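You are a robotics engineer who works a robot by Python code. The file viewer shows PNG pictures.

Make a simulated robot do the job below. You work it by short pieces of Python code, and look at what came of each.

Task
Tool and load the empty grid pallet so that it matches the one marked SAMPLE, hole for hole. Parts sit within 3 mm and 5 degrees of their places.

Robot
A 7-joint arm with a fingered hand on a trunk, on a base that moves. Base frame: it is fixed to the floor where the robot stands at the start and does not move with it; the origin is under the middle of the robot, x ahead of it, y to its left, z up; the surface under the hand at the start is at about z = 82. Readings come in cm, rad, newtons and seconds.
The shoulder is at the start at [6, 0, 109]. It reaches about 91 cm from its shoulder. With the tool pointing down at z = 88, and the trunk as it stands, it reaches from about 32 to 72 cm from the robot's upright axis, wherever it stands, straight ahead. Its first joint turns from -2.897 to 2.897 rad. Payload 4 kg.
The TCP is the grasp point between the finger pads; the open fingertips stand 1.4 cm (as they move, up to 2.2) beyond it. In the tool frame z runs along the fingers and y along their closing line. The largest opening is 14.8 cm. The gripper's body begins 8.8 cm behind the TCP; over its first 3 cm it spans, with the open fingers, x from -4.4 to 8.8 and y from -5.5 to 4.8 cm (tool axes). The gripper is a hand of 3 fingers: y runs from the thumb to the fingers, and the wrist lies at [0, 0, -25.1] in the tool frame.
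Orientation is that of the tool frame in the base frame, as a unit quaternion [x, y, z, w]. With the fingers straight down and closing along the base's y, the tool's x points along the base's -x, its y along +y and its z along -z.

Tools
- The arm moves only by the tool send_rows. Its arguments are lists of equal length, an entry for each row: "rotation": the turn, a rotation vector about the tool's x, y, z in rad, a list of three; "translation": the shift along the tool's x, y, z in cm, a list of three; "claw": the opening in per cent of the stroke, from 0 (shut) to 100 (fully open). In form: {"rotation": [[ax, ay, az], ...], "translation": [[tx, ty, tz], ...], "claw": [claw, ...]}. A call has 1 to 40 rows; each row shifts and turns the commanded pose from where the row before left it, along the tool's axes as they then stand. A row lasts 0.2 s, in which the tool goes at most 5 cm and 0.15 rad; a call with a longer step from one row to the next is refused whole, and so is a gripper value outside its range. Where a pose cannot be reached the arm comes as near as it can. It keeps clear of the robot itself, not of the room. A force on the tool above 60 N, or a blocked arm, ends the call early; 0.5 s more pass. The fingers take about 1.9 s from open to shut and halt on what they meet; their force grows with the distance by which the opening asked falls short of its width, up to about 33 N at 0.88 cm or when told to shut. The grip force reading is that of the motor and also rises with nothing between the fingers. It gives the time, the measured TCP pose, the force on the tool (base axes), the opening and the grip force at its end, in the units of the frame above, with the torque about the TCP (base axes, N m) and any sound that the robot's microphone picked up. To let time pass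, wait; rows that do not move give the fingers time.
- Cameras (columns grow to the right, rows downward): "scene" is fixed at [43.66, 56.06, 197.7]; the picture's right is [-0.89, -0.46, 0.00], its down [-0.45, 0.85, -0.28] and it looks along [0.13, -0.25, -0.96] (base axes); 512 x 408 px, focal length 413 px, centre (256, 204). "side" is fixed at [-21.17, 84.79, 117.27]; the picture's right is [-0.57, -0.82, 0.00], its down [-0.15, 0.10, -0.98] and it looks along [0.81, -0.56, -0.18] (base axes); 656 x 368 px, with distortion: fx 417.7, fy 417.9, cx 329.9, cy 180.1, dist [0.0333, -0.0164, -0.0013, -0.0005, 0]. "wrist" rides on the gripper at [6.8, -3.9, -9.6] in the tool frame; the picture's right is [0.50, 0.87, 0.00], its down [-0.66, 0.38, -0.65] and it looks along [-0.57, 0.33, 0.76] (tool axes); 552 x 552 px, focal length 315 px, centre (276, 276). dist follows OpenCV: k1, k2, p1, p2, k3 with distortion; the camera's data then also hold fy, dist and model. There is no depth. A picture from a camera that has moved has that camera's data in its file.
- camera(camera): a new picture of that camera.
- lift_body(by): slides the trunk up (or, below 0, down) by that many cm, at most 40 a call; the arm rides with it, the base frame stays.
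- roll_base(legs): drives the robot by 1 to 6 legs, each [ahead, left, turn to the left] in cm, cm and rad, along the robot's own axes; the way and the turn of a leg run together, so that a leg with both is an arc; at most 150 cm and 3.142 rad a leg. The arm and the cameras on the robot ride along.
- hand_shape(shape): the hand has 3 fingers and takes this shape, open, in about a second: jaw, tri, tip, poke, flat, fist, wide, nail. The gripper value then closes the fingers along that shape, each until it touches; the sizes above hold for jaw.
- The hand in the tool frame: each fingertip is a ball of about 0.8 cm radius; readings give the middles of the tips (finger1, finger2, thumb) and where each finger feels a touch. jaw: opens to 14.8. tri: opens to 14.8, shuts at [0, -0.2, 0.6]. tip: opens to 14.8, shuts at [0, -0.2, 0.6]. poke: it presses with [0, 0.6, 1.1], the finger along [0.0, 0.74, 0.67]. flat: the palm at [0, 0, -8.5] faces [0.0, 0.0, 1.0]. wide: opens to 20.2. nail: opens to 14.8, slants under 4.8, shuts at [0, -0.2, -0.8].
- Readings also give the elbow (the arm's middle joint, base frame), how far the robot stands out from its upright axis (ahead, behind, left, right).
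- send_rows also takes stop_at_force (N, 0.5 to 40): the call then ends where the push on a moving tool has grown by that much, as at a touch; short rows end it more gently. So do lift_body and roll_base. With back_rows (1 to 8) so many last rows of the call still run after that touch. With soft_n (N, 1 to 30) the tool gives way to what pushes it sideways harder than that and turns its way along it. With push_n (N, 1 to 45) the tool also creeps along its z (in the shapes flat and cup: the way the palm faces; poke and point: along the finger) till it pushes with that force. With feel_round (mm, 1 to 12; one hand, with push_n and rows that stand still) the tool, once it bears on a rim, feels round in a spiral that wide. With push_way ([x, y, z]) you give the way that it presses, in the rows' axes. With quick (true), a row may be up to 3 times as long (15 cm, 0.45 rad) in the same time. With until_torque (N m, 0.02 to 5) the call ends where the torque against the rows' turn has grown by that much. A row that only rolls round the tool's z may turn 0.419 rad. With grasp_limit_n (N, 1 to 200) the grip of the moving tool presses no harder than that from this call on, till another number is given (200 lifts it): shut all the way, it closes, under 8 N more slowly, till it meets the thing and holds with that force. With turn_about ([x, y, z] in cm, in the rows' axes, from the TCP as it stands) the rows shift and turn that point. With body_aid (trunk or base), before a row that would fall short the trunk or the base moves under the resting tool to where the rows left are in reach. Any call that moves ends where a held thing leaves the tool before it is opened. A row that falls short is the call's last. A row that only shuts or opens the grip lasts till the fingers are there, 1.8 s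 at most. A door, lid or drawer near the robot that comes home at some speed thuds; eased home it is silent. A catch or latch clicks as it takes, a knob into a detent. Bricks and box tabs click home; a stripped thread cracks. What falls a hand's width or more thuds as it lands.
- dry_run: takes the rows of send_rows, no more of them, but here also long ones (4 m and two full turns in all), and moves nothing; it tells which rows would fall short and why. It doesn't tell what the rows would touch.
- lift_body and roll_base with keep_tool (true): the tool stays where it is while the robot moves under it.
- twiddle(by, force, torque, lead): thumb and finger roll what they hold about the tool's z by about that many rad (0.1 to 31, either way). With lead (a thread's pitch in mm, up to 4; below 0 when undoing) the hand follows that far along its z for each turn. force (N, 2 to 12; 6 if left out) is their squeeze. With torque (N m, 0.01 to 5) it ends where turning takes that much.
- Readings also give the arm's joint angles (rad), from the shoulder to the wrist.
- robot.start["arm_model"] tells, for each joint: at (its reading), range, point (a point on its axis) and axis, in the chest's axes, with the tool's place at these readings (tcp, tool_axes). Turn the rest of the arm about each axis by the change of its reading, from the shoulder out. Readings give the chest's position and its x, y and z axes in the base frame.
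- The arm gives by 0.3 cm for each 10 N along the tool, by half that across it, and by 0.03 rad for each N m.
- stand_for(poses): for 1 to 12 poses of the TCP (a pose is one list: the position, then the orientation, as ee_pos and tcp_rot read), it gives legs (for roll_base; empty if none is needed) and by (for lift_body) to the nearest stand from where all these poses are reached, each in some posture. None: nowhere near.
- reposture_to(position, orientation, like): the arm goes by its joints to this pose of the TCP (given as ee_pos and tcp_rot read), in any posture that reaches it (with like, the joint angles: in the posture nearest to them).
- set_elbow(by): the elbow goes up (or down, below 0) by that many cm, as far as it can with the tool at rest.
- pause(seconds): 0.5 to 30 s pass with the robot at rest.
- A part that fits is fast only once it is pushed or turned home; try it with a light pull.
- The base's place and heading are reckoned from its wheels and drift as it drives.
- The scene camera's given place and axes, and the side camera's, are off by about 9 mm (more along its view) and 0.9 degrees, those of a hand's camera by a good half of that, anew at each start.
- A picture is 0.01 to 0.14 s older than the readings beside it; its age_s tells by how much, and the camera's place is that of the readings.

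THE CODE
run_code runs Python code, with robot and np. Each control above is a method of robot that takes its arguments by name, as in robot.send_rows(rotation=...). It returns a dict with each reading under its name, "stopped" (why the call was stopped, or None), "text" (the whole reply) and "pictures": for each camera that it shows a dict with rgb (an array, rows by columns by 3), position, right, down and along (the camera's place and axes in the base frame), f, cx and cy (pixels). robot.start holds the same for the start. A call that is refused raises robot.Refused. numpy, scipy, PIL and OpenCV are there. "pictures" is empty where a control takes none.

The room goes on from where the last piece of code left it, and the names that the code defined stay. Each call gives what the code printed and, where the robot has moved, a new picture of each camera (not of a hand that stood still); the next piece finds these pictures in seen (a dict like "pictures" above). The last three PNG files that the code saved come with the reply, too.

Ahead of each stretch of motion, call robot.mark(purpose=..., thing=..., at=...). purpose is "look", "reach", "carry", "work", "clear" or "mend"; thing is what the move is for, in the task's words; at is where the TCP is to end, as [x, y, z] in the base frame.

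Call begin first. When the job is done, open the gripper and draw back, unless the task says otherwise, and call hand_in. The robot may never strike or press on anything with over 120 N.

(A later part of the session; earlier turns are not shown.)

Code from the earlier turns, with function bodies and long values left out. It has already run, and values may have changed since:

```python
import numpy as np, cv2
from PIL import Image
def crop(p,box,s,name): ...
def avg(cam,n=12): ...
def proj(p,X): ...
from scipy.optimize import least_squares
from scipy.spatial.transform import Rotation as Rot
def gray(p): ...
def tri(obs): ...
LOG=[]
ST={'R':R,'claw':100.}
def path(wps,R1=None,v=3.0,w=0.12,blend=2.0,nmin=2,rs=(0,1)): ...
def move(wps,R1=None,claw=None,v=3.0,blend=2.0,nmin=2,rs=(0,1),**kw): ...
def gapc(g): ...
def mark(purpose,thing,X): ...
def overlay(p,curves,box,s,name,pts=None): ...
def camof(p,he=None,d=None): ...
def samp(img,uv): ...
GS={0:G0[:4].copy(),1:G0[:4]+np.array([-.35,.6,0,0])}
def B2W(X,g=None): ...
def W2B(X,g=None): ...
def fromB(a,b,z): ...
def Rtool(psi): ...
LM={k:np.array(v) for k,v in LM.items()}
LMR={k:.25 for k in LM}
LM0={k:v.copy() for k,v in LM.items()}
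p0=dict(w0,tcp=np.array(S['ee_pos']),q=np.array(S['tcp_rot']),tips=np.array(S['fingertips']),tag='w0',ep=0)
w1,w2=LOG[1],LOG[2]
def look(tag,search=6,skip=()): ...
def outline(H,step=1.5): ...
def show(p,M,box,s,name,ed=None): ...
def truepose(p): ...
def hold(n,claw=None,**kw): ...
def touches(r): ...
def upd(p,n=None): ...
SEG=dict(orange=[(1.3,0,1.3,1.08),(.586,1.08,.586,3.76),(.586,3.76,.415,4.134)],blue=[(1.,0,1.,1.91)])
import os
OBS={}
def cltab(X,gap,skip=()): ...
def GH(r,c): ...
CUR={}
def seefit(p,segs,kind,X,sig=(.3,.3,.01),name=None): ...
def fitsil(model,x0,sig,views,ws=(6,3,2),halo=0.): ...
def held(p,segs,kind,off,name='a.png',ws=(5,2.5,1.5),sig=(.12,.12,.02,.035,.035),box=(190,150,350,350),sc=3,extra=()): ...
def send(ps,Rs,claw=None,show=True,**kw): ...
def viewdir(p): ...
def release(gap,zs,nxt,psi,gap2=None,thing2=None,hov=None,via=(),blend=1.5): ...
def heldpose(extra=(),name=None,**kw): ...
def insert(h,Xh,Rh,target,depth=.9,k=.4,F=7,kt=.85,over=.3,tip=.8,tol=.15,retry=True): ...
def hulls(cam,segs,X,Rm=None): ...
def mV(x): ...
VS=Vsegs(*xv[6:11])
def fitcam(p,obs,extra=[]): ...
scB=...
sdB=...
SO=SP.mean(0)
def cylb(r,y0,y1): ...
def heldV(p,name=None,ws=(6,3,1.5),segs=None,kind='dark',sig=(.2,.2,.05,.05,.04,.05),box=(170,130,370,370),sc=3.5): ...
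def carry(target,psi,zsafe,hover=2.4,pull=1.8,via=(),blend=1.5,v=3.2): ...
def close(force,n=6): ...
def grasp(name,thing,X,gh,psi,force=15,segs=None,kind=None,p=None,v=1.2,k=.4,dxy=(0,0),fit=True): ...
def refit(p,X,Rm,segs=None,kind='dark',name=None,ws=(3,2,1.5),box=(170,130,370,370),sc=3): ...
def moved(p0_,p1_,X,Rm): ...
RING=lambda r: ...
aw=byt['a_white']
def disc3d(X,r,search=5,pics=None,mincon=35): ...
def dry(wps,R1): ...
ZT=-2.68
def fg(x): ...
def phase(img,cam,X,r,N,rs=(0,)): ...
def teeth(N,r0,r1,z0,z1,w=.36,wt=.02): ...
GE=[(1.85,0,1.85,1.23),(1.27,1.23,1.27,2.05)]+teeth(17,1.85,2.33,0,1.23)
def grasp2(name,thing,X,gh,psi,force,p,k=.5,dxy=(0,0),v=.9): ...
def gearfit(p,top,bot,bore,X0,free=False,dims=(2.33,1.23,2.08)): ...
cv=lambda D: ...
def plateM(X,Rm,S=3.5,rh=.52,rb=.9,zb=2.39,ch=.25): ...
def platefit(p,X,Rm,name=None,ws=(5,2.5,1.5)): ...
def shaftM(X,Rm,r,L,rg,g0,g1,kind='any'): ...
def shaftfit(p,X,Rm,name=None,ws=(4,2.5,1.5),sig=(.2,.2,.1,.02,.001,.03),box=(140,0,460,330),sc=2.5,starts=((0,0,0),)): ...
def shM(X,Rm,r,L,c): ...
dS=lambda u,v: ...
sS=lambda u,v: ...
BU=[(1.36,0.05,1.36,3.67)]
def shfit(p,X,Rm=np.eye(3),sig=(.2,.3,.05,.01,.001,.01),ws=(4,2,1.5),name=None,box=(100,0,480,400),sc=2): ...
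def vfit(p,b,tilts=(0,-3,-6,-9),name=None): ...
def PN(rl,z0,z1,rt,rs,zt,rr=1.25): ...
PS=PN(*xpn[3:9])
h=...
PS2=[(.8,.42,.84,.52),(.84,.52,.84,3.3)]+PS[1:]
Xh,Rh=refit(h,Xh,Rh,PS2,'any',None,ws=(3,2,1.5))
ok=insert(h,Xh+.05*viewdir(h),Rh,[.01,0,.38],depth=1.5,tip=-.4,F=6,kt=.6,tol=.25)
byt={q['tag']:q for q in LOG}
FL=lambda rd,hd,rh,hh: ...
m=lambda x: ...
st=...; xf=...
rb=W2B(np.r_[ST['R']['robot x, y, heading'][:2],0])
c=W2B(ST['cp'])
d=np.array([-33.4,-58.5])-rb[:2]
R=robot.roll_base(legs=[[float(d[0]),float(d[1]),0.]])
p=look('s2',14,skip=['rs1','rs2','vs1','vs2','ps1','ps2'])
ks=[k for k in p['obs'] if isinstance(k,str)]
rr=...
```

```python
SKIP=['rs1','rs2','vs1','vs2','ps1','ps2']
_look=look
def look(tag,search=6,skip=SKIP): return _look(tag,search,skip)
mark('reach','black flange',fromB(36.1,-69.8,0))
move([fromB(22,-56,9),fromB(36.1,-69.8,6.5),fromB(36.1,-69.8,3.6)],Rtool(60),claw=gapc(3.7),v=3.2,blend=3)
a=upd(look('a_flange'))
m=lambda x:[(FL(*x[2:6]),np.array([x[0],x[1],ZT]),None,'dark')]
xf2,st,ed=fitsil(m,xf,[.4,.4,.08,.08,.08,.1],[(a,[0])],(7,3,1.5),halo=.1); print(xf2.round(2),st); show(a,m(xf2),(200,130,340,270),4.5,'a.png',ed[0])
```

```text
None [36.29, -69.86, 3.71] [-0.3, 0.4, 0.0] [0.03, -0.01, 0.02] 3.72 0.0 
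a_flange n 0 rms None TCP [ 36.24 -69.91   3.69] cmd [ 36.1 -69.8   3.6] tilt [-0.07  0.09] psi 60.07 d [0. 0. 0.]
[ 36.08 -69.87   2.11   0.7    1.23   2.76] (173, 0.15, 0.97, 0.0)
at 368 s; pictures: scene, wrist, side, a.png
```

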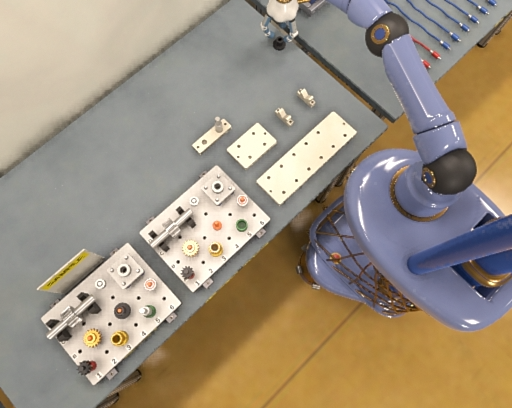

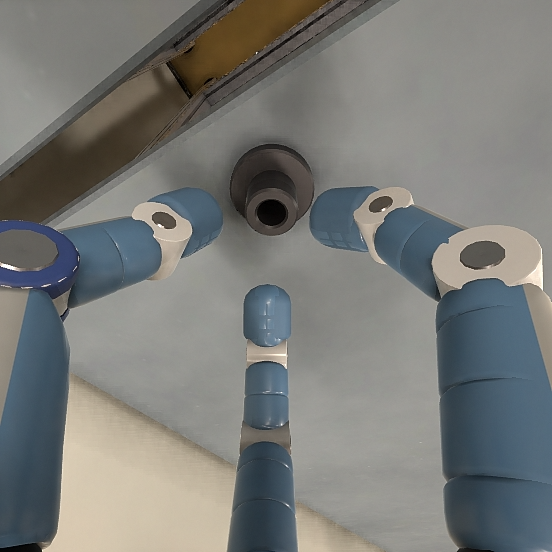

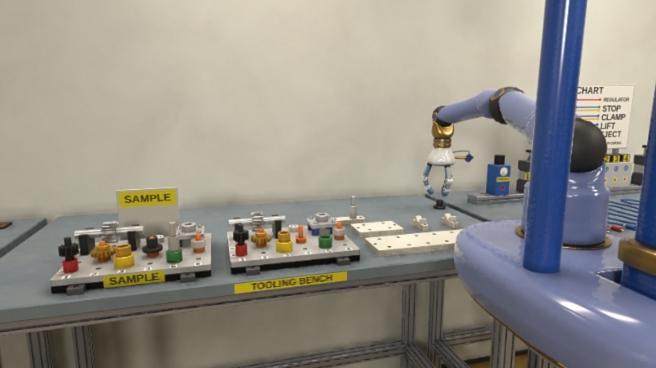

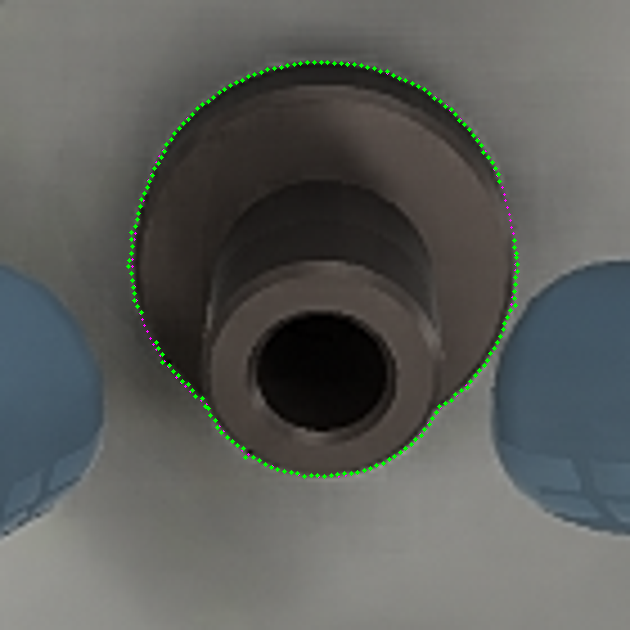

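```python
FS=FL(*xf2[2:6])
g=grasp('flange','black flange',[xf2[0],xf2[1],ZT],1.95,60,force=16,segs=FS,kind='dark',p=a,v=1.,k=.5)
if g:
    h=carry(GH('B',4)+[0,0,1.15],70,6.2,hover=4.3,pull=0,v=3.0); print(list(h['obs']))
    Xh,Rh=heldpose(name='a.png',box=(190,130,350,330),ws=(4,2.5,1.5))
    xp,st=seefit(h,SEG['orange'],'orange',GH('B',4)); print(xp.round(2),st)
```

```text
seen at [ 36.08 -69.87  -2.68] (173, 0.15, 0.97, 0.0)
None [36.24, -69.82, -0.12] [0.8, -0.4, 0.0] [0.01, 0.0, -0.03] 3.72 0.1 
None [36.24, -69.8, -0.16] [0.2, 0.9, -0.3] [0.02, 0.01, -0.01] 1.88 15.9 
[[1.49, 0.95, 0.46], [-1.43, 0.85, 0.55], [0.0, -1.61, 0.58]] {'touch': [[1.0, 0.7, 0.66], [-0.98, 0.63, 0.5], [-0.03, -1.12, 0.61]]}
g_flange n 0 rms None TCP [ 36.13 -69.78  -0.19] cmd [ 36.08 -69.87  -0.13] tilt [-0.23 -0.01] psi 60.09 d [0. 0. 0.]
off [ 0.09 -0.04  2.49]
None [4.75, -14.16, 7.88] [0.1, -0.2, -1.5] [-0.01, 0.04, -0.03] 1.89 15.5 
h_flange n 3 rms 0.02 TCP [  4.67 -14.05   7.82] cmd [  4.85 -14.31   7.94] tilt [0.13 0.05] psi 70.2 d [-0.09  0.06  0.02]
[(0, 3), (1, 4), (2, 3)]
held shift [-0.03  0.13  0.  ] tilt deg [-0.4  0.8] (124, 0.16, 0.95, -0.33) base [ 36.02 -69.75  -2.68]
held shift [-0.06  0.11  0.  ] tilt deg [0.1 0.3] (137, 0.2, 0.93, -0.53) base [  4.55 -14.02   5.33]
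[  4.8  -14.38  -0.  ] (72, 0.17, 0.93, 0.0)
at 379 s; pictures: scene, wrist, side, a.png
```

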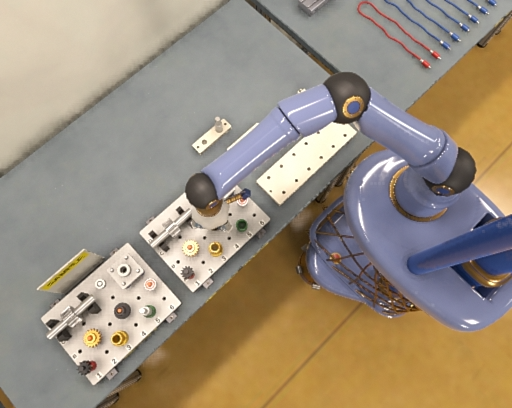

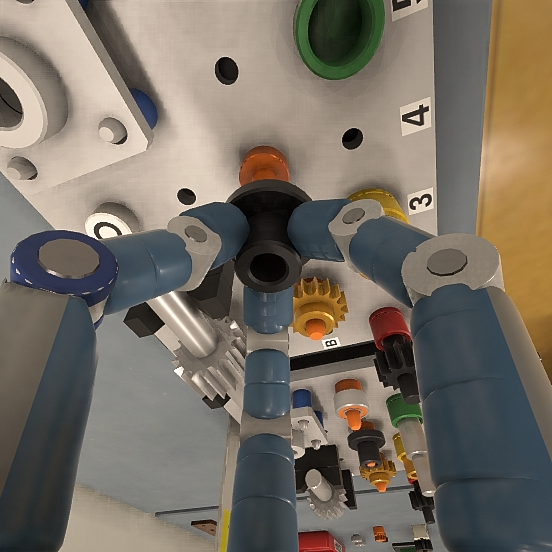

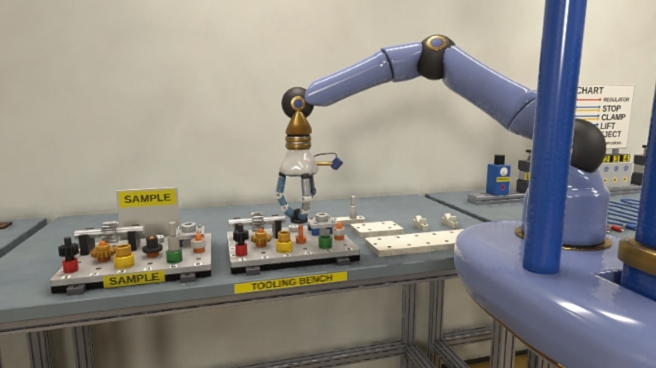

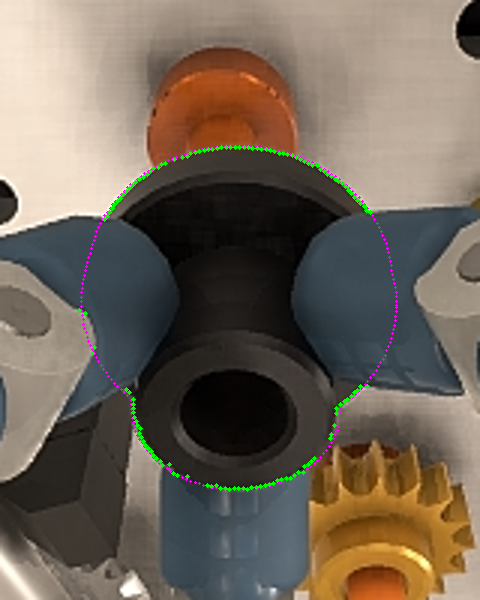

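```python
ok=insert(h,Xh,Rh,[4.8,-14.39,1.15],depth=3.0,tip=0.,F=6,kt=.7,tol=.25,k=.6); print(ok)
if ok:
    OBS['flange']=[(4.8,-14.4,2.1,1.9),(4.8,-14.4,1.25,4.0)]
    print(cltab(GH('A',5)+[0,0,4.6],3.6,['green']))
    release(3.6,8.6,(26.74,-35.0,8.0),60,gap2=3.7,thing2='stepped shaft')
    a=upd(look('a_step'))
    SS=lambda r0,h0,r1,h1:[(r0,1.5,r0,h0),(r1,h0,r1,h1)]
    m=lambda x:[(SS(*x[2:6]),np.array([x[0],x[1],ZT]),None,'any')]
    byt={q['tag']:q for q in LOG}
    xst,st,ed=fitsil(m,[26.74,-35,1.1,5.6,.7,8.1],[.2,.2,.1,.4,.1,.1],[(a,[0]),(byt['s2'],[0]),(w2,[0]),(aw,[0])],(4,2.5,1.5),halo=.1); print(xst.round(2),st); show(a,m(xst),(200,110,340,280),4,'a.png',ed[0])
```

```text
None [5.04, -14.48, 7.24] [-0.4, -0.6, -1.4] [0.0, 0.02, 0.01] 1.88 15.7 
p_flange n 2 rms 0.03 TCP [  4.91 -14.46   7.21] cmd [  4.93 -14.36   7.09] tilt [-0.36 -0.05] psi 70.14 d [-0.06  0.06  0.  ]
stopped in row 12: the force on the tool changed by as much  [5.0, -14.61, 3.88] [-1.2, -0.4, 0.8] [0.01, 0.02, 0.01] 1.89 16.3 
i_flange n 2 rms 0.03 TCP [  4.9  -14.51   3.79] cmd [  4.93 -14.36   3.88] tilt [-0.39 -0.04] psi 70.18 d [-0.01  0.08 -0.09]
over seat by 0.15 xy err [-0.03 -0.16]
True
{-30: 2.1, -20: 2.3, -10: 2.6, 0: 2.9, 10: 2.4, 20: 2.0, 30: 1.7, 40: 1.6, 50: 1.6, 60: 1.7, 70: 1.9, 80: 1.9, 90: 2.1}
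None [5.18, -14.57, 3.71] [0.3, 0.6, -0.1] [-0.02, 0.0, -0.03] 3.68 0.1 
None [26.7, -35.42, 7.84] [0.0, 0.2, 0.2] [-0.02, 0.02, 0.02] 3.78 0.0 
a_step n 2 rms 0.04 TCP [ 26.62 -35.34   7.97] cmd [ 26.74 -35.     8.  ] tilt [-0.17  0.06] psi 60.25 d [-0.04  0.03  0.04]
[ 26.66 -35.02   1.1    5.29   0.68   8.26] (476, 0.24, 0.87, -0.0)
at 388 s; pictures: scene, wrist, side, a.png
```

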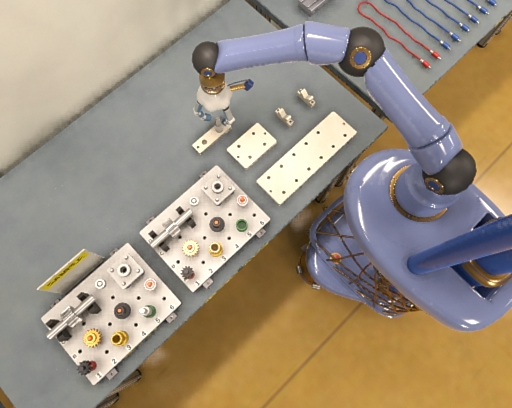

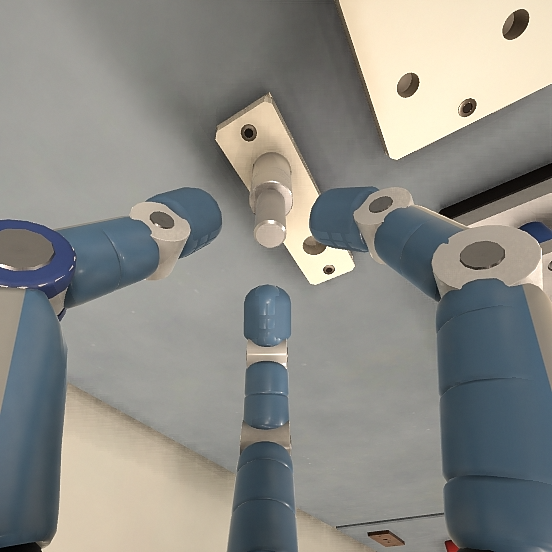

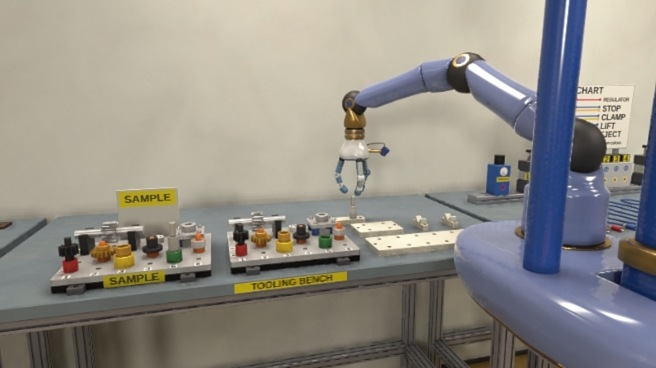

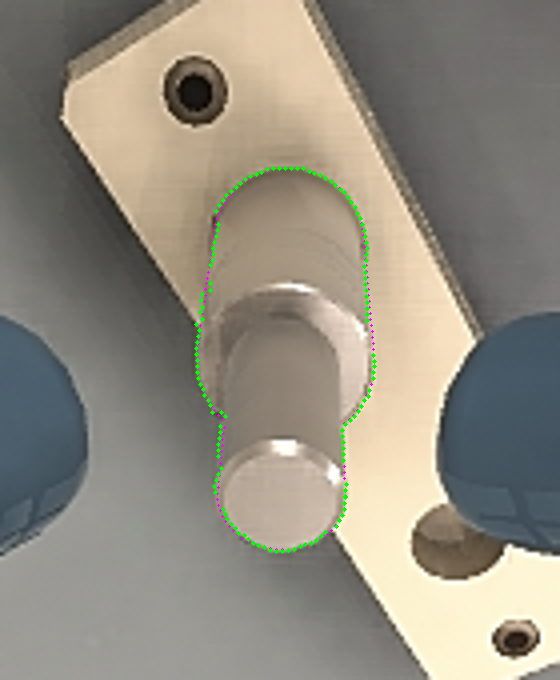

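```python
S1=SS(*xst[2:6]); S2=[(1.04,.42,1.1,.52),(1.1,.52,1.1,5.29),(.68,5.29,.68,8.22)]
g=grasp('step','stepped shaft',[xst[0],xst[1],ZT],4.35,60,force=17,segs=S1,kind='any',p=a,v=1.2,k=.6)
if g:
    Xg,Rg=held(g,S1,'any',CUR['off'],None,ws=(4,2.5,1.5))
    h=carry(GH('A',5)+[0,0,.35],60,5.7,hover=3.0,pull=2.0,v=2.8); print(list(h['obs']))
    Xh,Rh=held(h,S2,'any',CUR['off'],'a.png',ws=(5,2.5,1.5),box=(200,130,340,350),sc=3.5)
    xp,st=seefit(h,SEG['green'],'green',GH('A',5)); print(xp.round(2),st)
```

```text
seen at [ 26.66 -35.03  -2.68] (141, 0.32, 0.87, 0.0)
None [26.83, -35.32, 2.07] [0.0, -0.2, 0.2] [0.02, -0.01, -0.01] 3.78 0.0 
None [26.96, -35.12, 2.04] [0.9, 0.9, 0.0] [0.03, 0.02, -0.01] 1.89 12.3 
[[1.4, 0.76, 0.56], [-1.48, 0.84, 0.45], [-0.06, -1.49, 0.59]] {'touch': [[0.9, 0.65, 0.56], [-1.0, 0.5, 0.53], [-0.11, -1.0, 0.51]]}
g_step n 1 rms 0.01 TCP [ 26.76 -35.11   2.05] cmd [ 26.66 -35.03   2.27] tilt [-0.05 -0.24] psi 59.78 d [-0.1   0.03  0.03]
off [0.06 0.12 4.73]
held shift [ 0.01 -0.07  0.01] tilt deg [ 1.  -0.7] (180, 0.4, 0.77, 0.26) base [ 26.72 -35.03  -2.67]
None [26.89, -34.98, 4.13] [-0.2, 0.4, -1.8] [0.03, -0.03, -0.01] 1.88 17.2 
None [0.22, -19.36, 8.03] [-0.4, 0.9, -1.4] [-0.01, 0.02, 0.0] 1.89 16.6 
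h_step n 1 rms 0.02 TCP [  0.13 -19.22   8.05] cmd [  0.12 -19.28   8.08] tilt [0.13 0.15] psi 59.74 d [-0.06  0.13 -0.01]
[(0, 5)]
held shift [0.04 0.01 0.02] tilt deg [-1.3 -0.2] (250, 0.21, 0.83, 0.15) base [  0.05 -19.23   3.34]
[  0.02 -19.22  -0.  ] (103, 0.23, 0.99, 0.0)
at 398 s; pictures: scene, wrist, side, a.png
```

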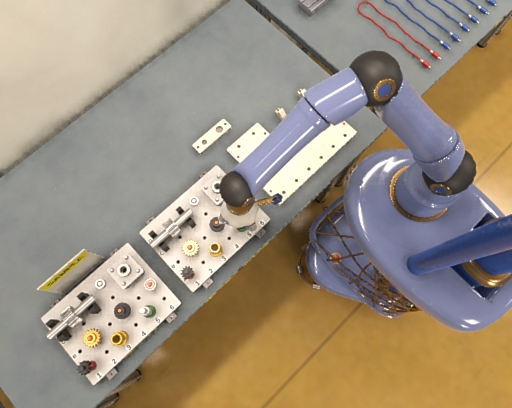

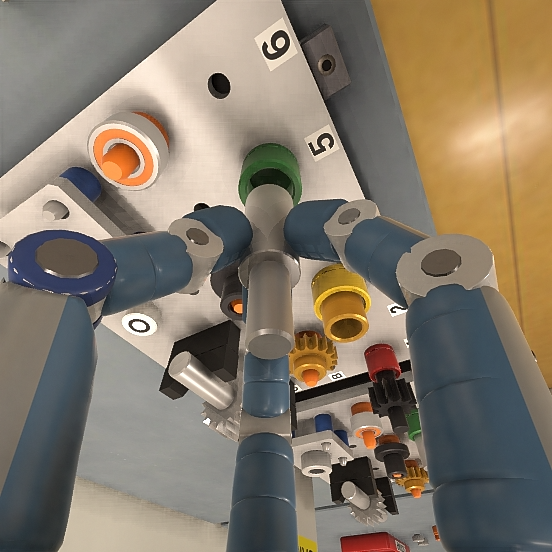

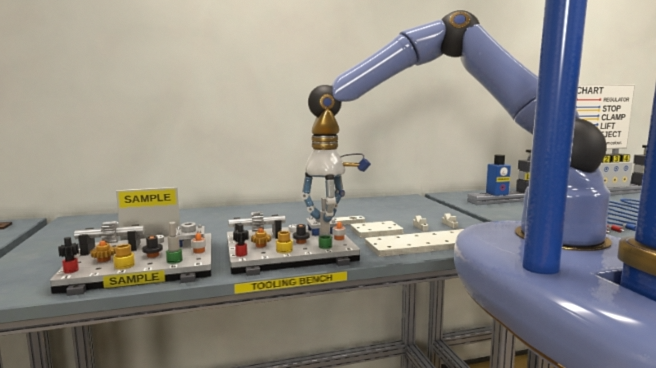

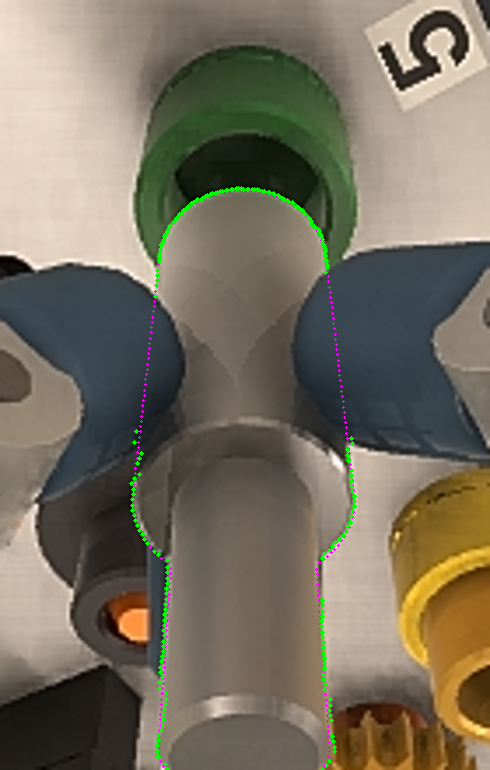

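```python
ok=insert(h,Xh+.03*viewdir(h),Rh,[.02,-19.21,.33],depth=1.55,tip=-.4,F=6,kt=.7,tol=.25); print(ok)
```

```text
None [0.21, -19.26, 6.96] [-0.6, 0.7, -2.1] [-0.02, -0.01, -0.02] 1.85 17.0 
p_step n 1 rms 0.01 TCP [  0.12 -19.16   6.96] cmd [  0.12 -19.26   7.04] tilt [ 0.77 -0.11] psi 59.77 d [-0.07  0.1  -0.02]
None [0.38, -19.15, 5.0] [-2.1, -0.6, 4.2] [0.03, -0.01, -0.01] 1.85 17.3 
i_step n 2 rms 0.02 TCP [  0.16 -19.16   4.91] cmd [  0.12 -19.26   4.74] tilt [ 0.81 -0.2 ] psi 59.75 d [-0.12  0.05 -0.13]
over seat by -0.13 xy err [0.04 0.1 ]
True
at 401 s; pictures: scene, wrist, side
```

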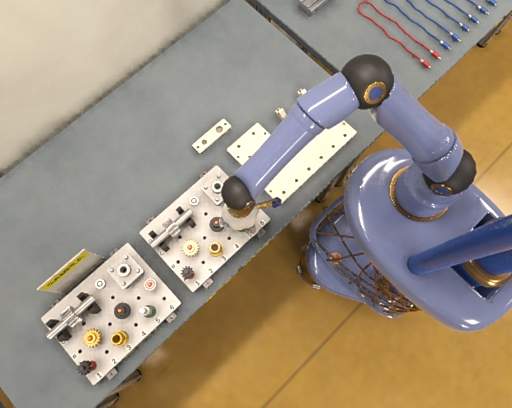

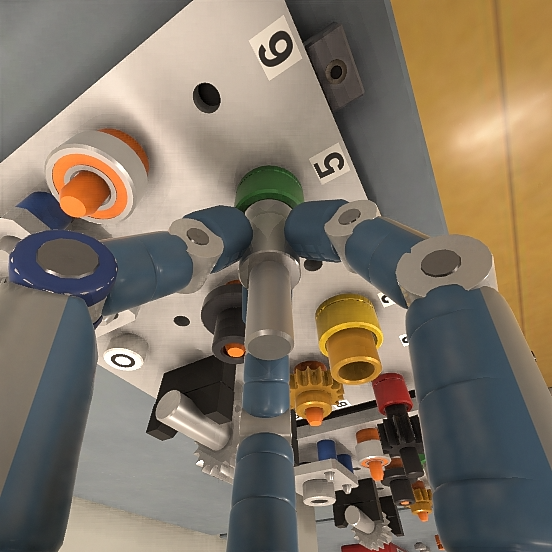

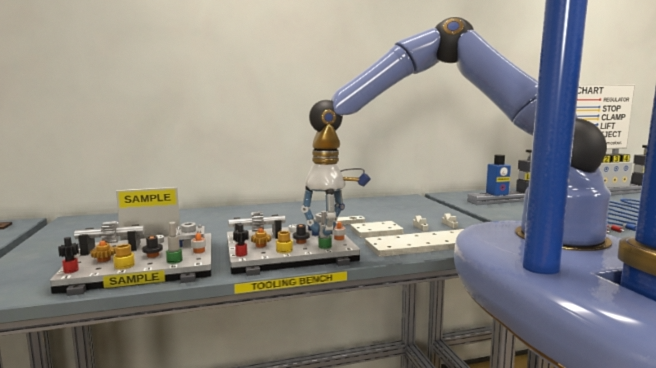

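```python
c=W2B(ST['cp']); end=(3,-37,17); mark('clear','stepped shaft and the loaded pallet',B2W(end))
r=hold(1,gapc(3.9)); print(touches(r))
ps,Rs=path([fromB(c[0],c[1],13.5),B2W(end)],Rtool(72),v=2.4,blend=1.5,rs=(.3,1))
k=next(i for i,q in enumerate(ps) if W2B(q)[2]>11.5); send(ps,Rs,[gapc(3.9)]*k+[100.]*(len(ps)-k))
f=upd(look('final')); sd2=avg('side',10); sc2=avg('scene',10)
crop(sd2,(35,195,365,300),4.7,'a.png')
# both pallets rectified at part height
def rect(cam,p,b0,z,s=24):
    A,B=np.meshgrid(np.linspace(19,-4,23*s),np.linspace(4.5,-28.5,33*s),indexing='ij'); X=np.c_[A.ravel(),B.ravel()+b0,np.full(A.size,z)]
    uv=proj(cam,X).astype(np.float32)-.5; return cv2.remap(p['rgb'],uv[:,0].reshape(A.shape),uv[:,1].reshape(A.shape),cv2.INTER_CUBIC)
Image.fromarray(np.hstack([rect(scB,sc2,SO[1],2.5),rect(scB,sc2,0,2.5)])).save('b.png')
crop(f,(130,170,450,500),3.6,'c.png')
```

```text
None [0.37, -19.13, 5.0] [-0.3, -0.8, -1.4] [-0.06, 0.02, 0.01] 3.9 0.0 
{}
None [2.95, -36.97, 16.88] [-0.2, 0.2, -0.3] [-0.03, -0.04, -0.02] 14.73 0.0 
final n 9 rms 0.1 TCP [  2.94 -36.95  16.85] cmd [  3. -37.  17.] tilt [-0.15  0.13] psi 72.0 d [ 0.02  0.04 -0.04]
at 406 s; pictures: scene, wrist, side, a.png, b.png, c.png
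```

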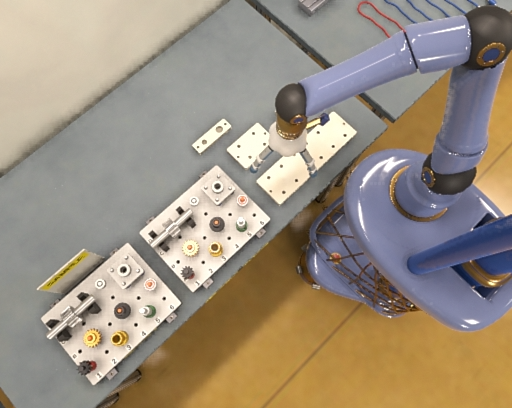

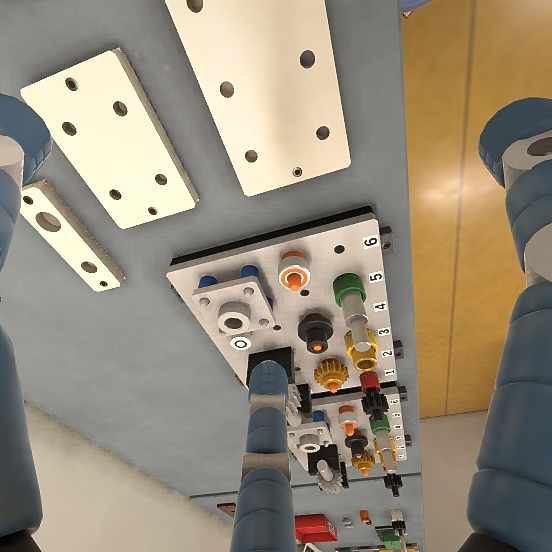

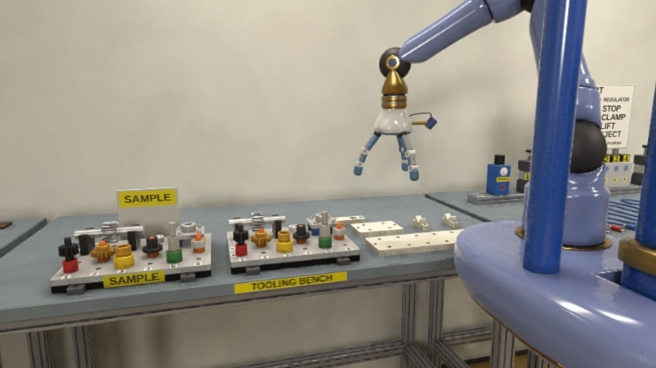

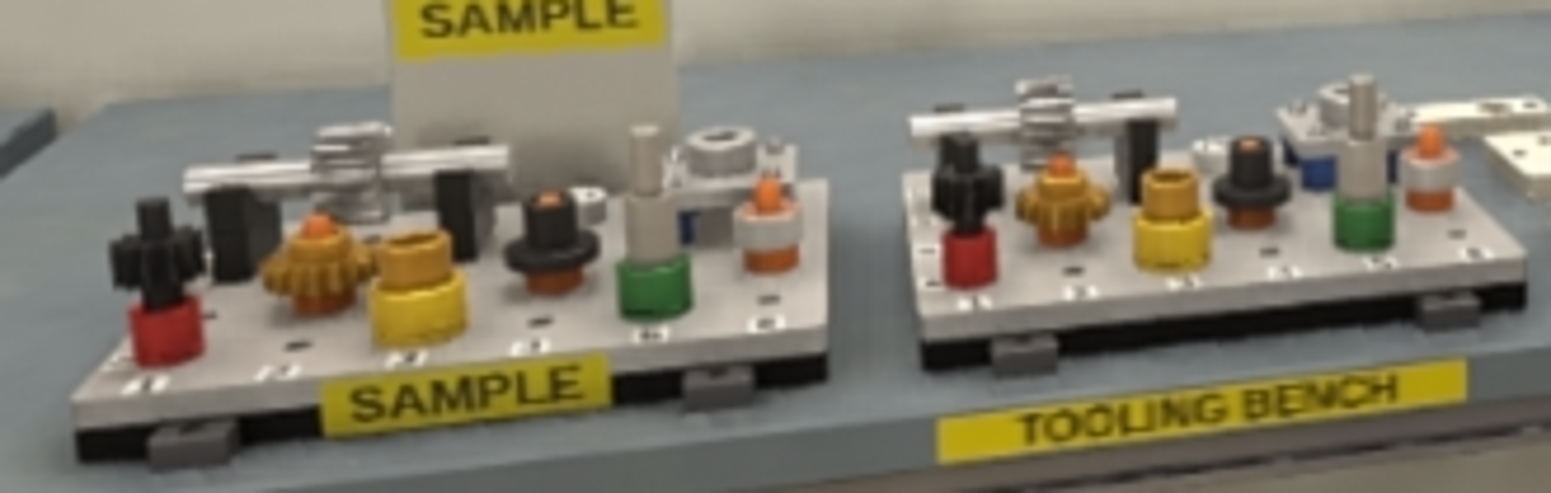

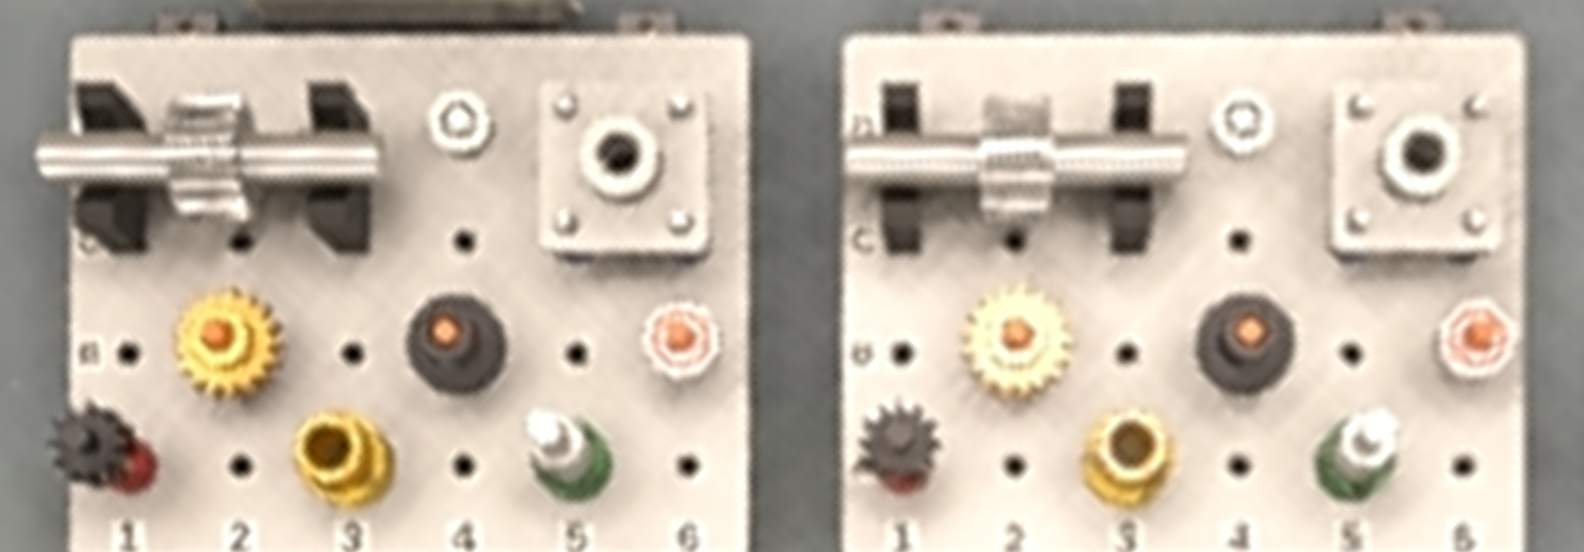

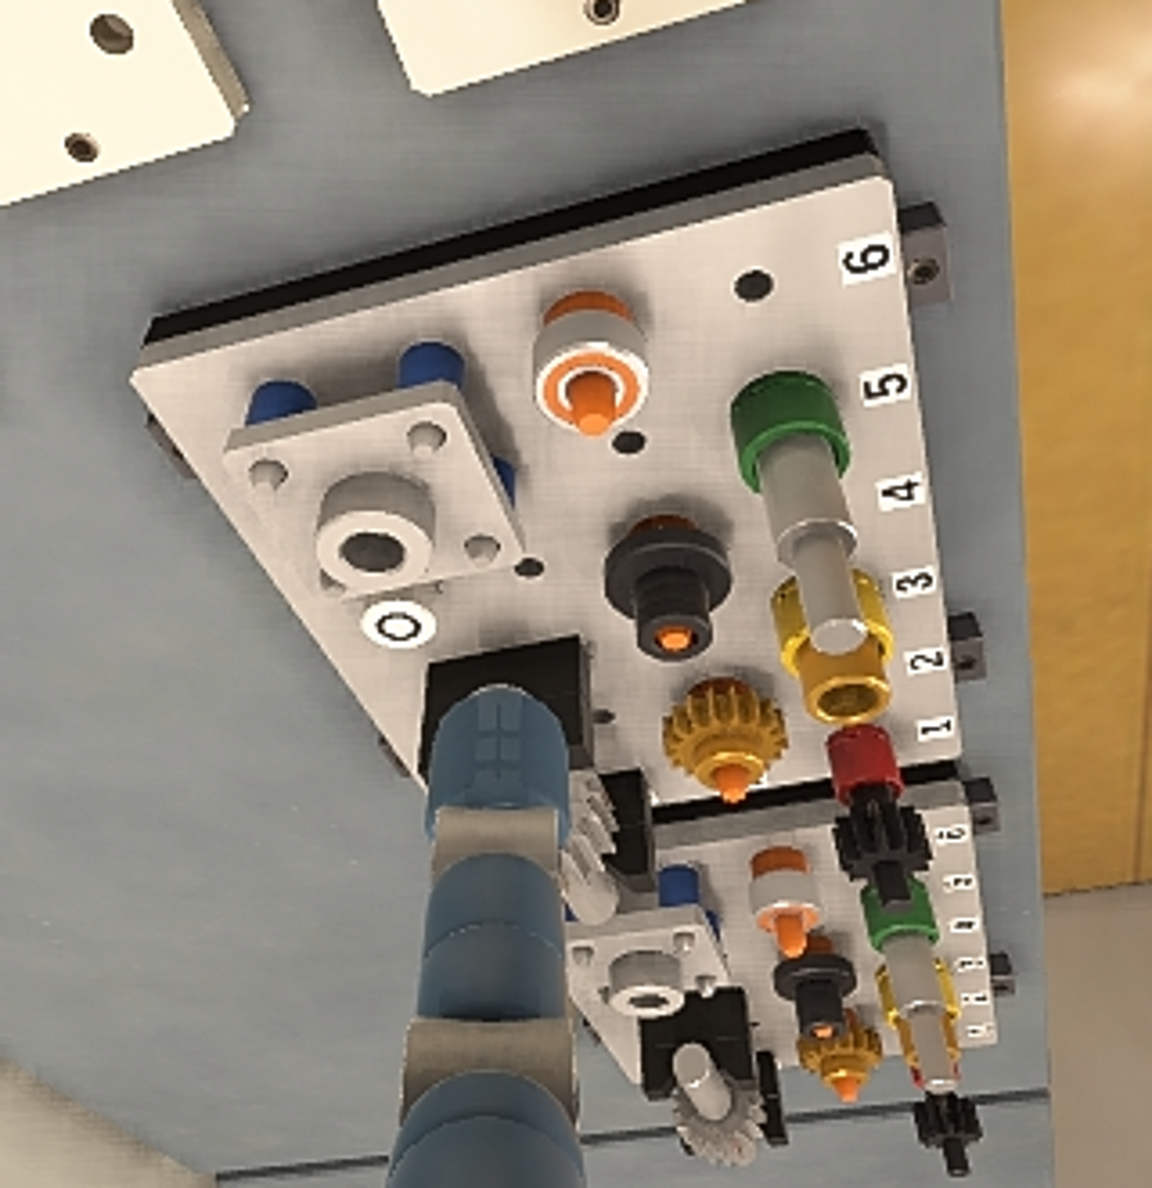

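```python
def rp(u,v,z=2.5,s=24):   # rectified picture -> scene pixel
    b0=SO[1] if u<792 else 0; u=u if u<792 else u-792
    return (scB,proj(scB,np.array([19-v/s,4.5-u/s+b0,z]))[0])
sp=lambda u,v:(sdB,(35+u/4.7,195+v/4.7))
pts=dict(pinion=[(sp(152,201),rp(84,440)),(sp(960,136),rp(900,439))],bush=[(sp(417,239),rp(324,445)),(sp(1169,176),rp(1127,445))],step=[(sp(645,129),rp(543,431)),(sp(1361,77),rp(1375,432))],
 flange=[(sp(549,198),rp(444,329)),(sp(1249,143),rp(1250,330))],gearpin=[(sp(318,216),rp(214,331)),(sp(1060,158),rp(1017,332))],shaftL=[(sp(185,187),rp(38,155)),(sp(910,131),rp(846,155))],shaftR=[(sp(508,161),rp(381,156)),(sp(1176,111),rp(1187,156))])
for k,(s_o,m_o) in pts.items():
    Xs,_=tri(s_o); Xm,_=tri(m_o); print(k,'sample',(Xs-SO).round(2),'mine',Xm.round(2),'diff mm',((Xm-Xs+SO)*10).round(1))
def full(o):
    I=np.eye(3); P_=lambda r,c,z:o+GH(r,c)+[0,0,z]
    return [(VS,o+[12,0,0],I),(VS,o+[12,-9.6,0],I),([cylb(.98,-7,7)],o+[12,-4.8,4.03],I),(PS2,P_('A',1,.28),I),(BU,P_('A',3,.72),I),(S2,P_('A',5,.25),I),(FS,P_('B',4,1.2),I),([(1.58,0,1.58,1.45)],P_('B',6,1.2),I),([(1.65,.8,1.65,2.4),np.array([[i,j,z] for i in(-3.5,3.5) for j in(-3.5,3.5) for z in(0,.8)])],o+[12,-21.6,2.08],I),(GE[:2],P_('B',2,1.2),I)]
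for n,o,box in(('a.png',SO,(50,212,215,282)),('b.png',np.zeros(3),(215,200,380,270))): overlay(sd2,[outline(hulls(sdB,*m),.8)[0] for m in full(o)],box,9,n)
Image.fromarray(np.vstack([np.array(Image.open('a.png')),np.array(Image.open('b.png'))])).save('a.png'); os.remove('b.png')
platefit(f,np.array([12,-21.6,2.1]),np.eye(3),ws=(2.5,1.5)); vfit(f,-9.6,(0,))
```

```text
pinion sample [-0.23 -0.24  6.97] mine [-0.17  0.04  7.13] diff mm [0.6 2.8 1.5]
bush sample [ 0.12 -9.55  4.33] mine [ 0.1  -9.43  4.29] diff mm [-0.2  1.2 -0.5]
step sample [ -0.13 -19.12   8.55] mine [ -0.19 -18.92   8.56] diff mm [-0.6  2.1  0.1]
flange sample [  4.88 -14.33   4.26] mine [  4.85 -14.4    4.2 ] diff mm [-0.3 -0.7 -0.7]
gearpin sample [ 4.78 -4.86  4.31] mine [ 4.76 -4.84  4.23] diff mm [-0.2  0.3 -0.8]
shaftL sample [12.05  2.4   4.11] mine [12.03  2.15  4.19] diff mm [-0.2 -2.5  0.8]
shaftR sample [ 11.98 -11.65   4.21] mine [ 11.99 -11.83   4.2 ] diff mm [ 0.  -1.7 -0.1]
base [ 12.01 -21.53   2.17] rot [-0.3  0.  -0.5] (204, 0.18, 0.9, 0.09) [110, 32, 19, 17, 18, 8]
V -9.6 [-0.03  0.1 ] tilt,yaw [1.8 0.1] (134, 0.11, 0.94, 0.0)
at 406 s; pictures: a.png
```

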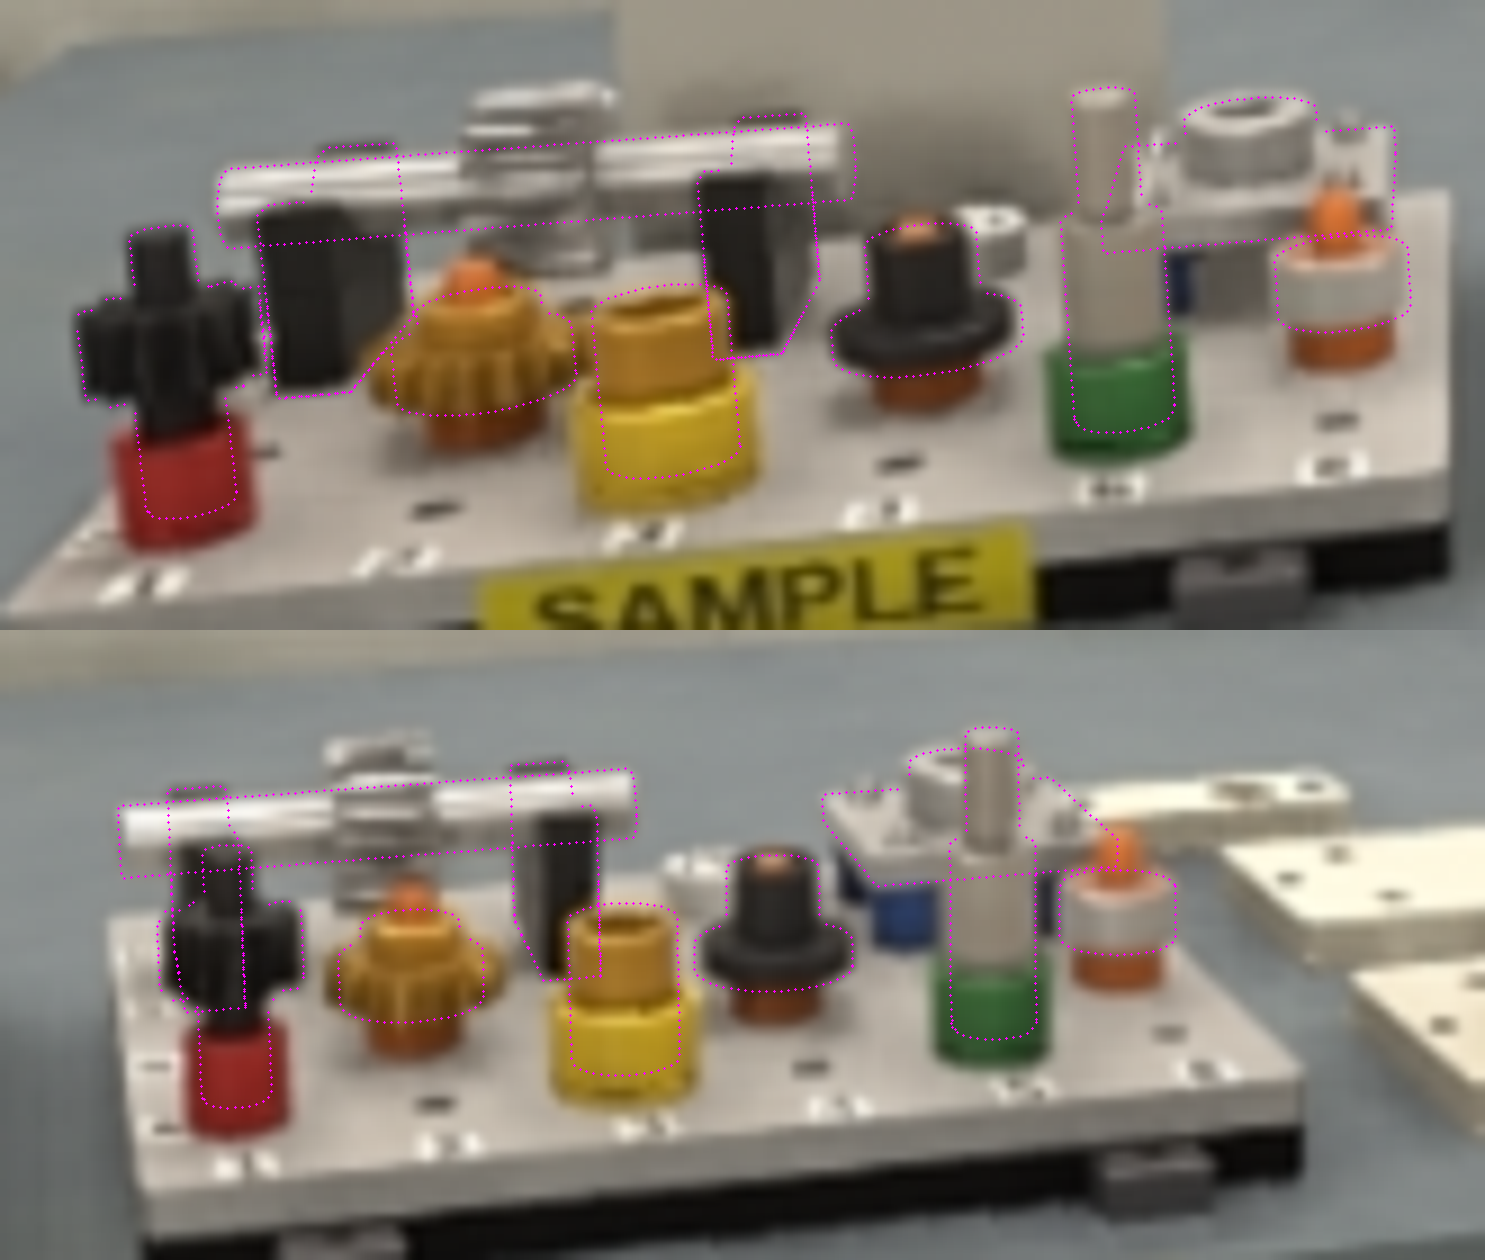

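```python
for cam,p,nm,dz in((sdB,sd2,'side',.55),(scB,sc2,'scene',.9)):
    for o,w in((SO,'sample'),(np.zeros(3),'mine')):
        b=np.arange(-13.5,4,.02); da=-.8 if nm=='side' else -.15
        v=np.mean([samp(gray(p),proj(cam,np.c_[0*b+12+da+(e if nm=='scene' else 0),b,0*b+4.03+dz+(e if nm=='side' else 0)]+o)) for e in(-.15,0,.15)],0); g_=np.abs(np.gradient(np.convolve(v,np.ones(9)/9,'same')))
        def edge(c): k=np.abs(b-c)<.55; w_=np.clip(g_[k]-.5*g_[k].max(),0,None); return round(float((b[k]*w_).sum()/w_.sum()),2)
        l,r_=edge(2.15),edge(-11.75); print(nm,w,l,r_,'mid',round((l+r_)/2,2))
```

```text
side sample 2.22 -11.69 mid -4.73
side mine 2.05 -11.67 mid -4.81
scene sample 2.14 -11.76 mid -4.81
scene mine 2.2 -11.68 mid -4.74
at 406 s; pictures: none, as the robot has not moved
```

Request:
hand_in()

```text
Handed in.
```

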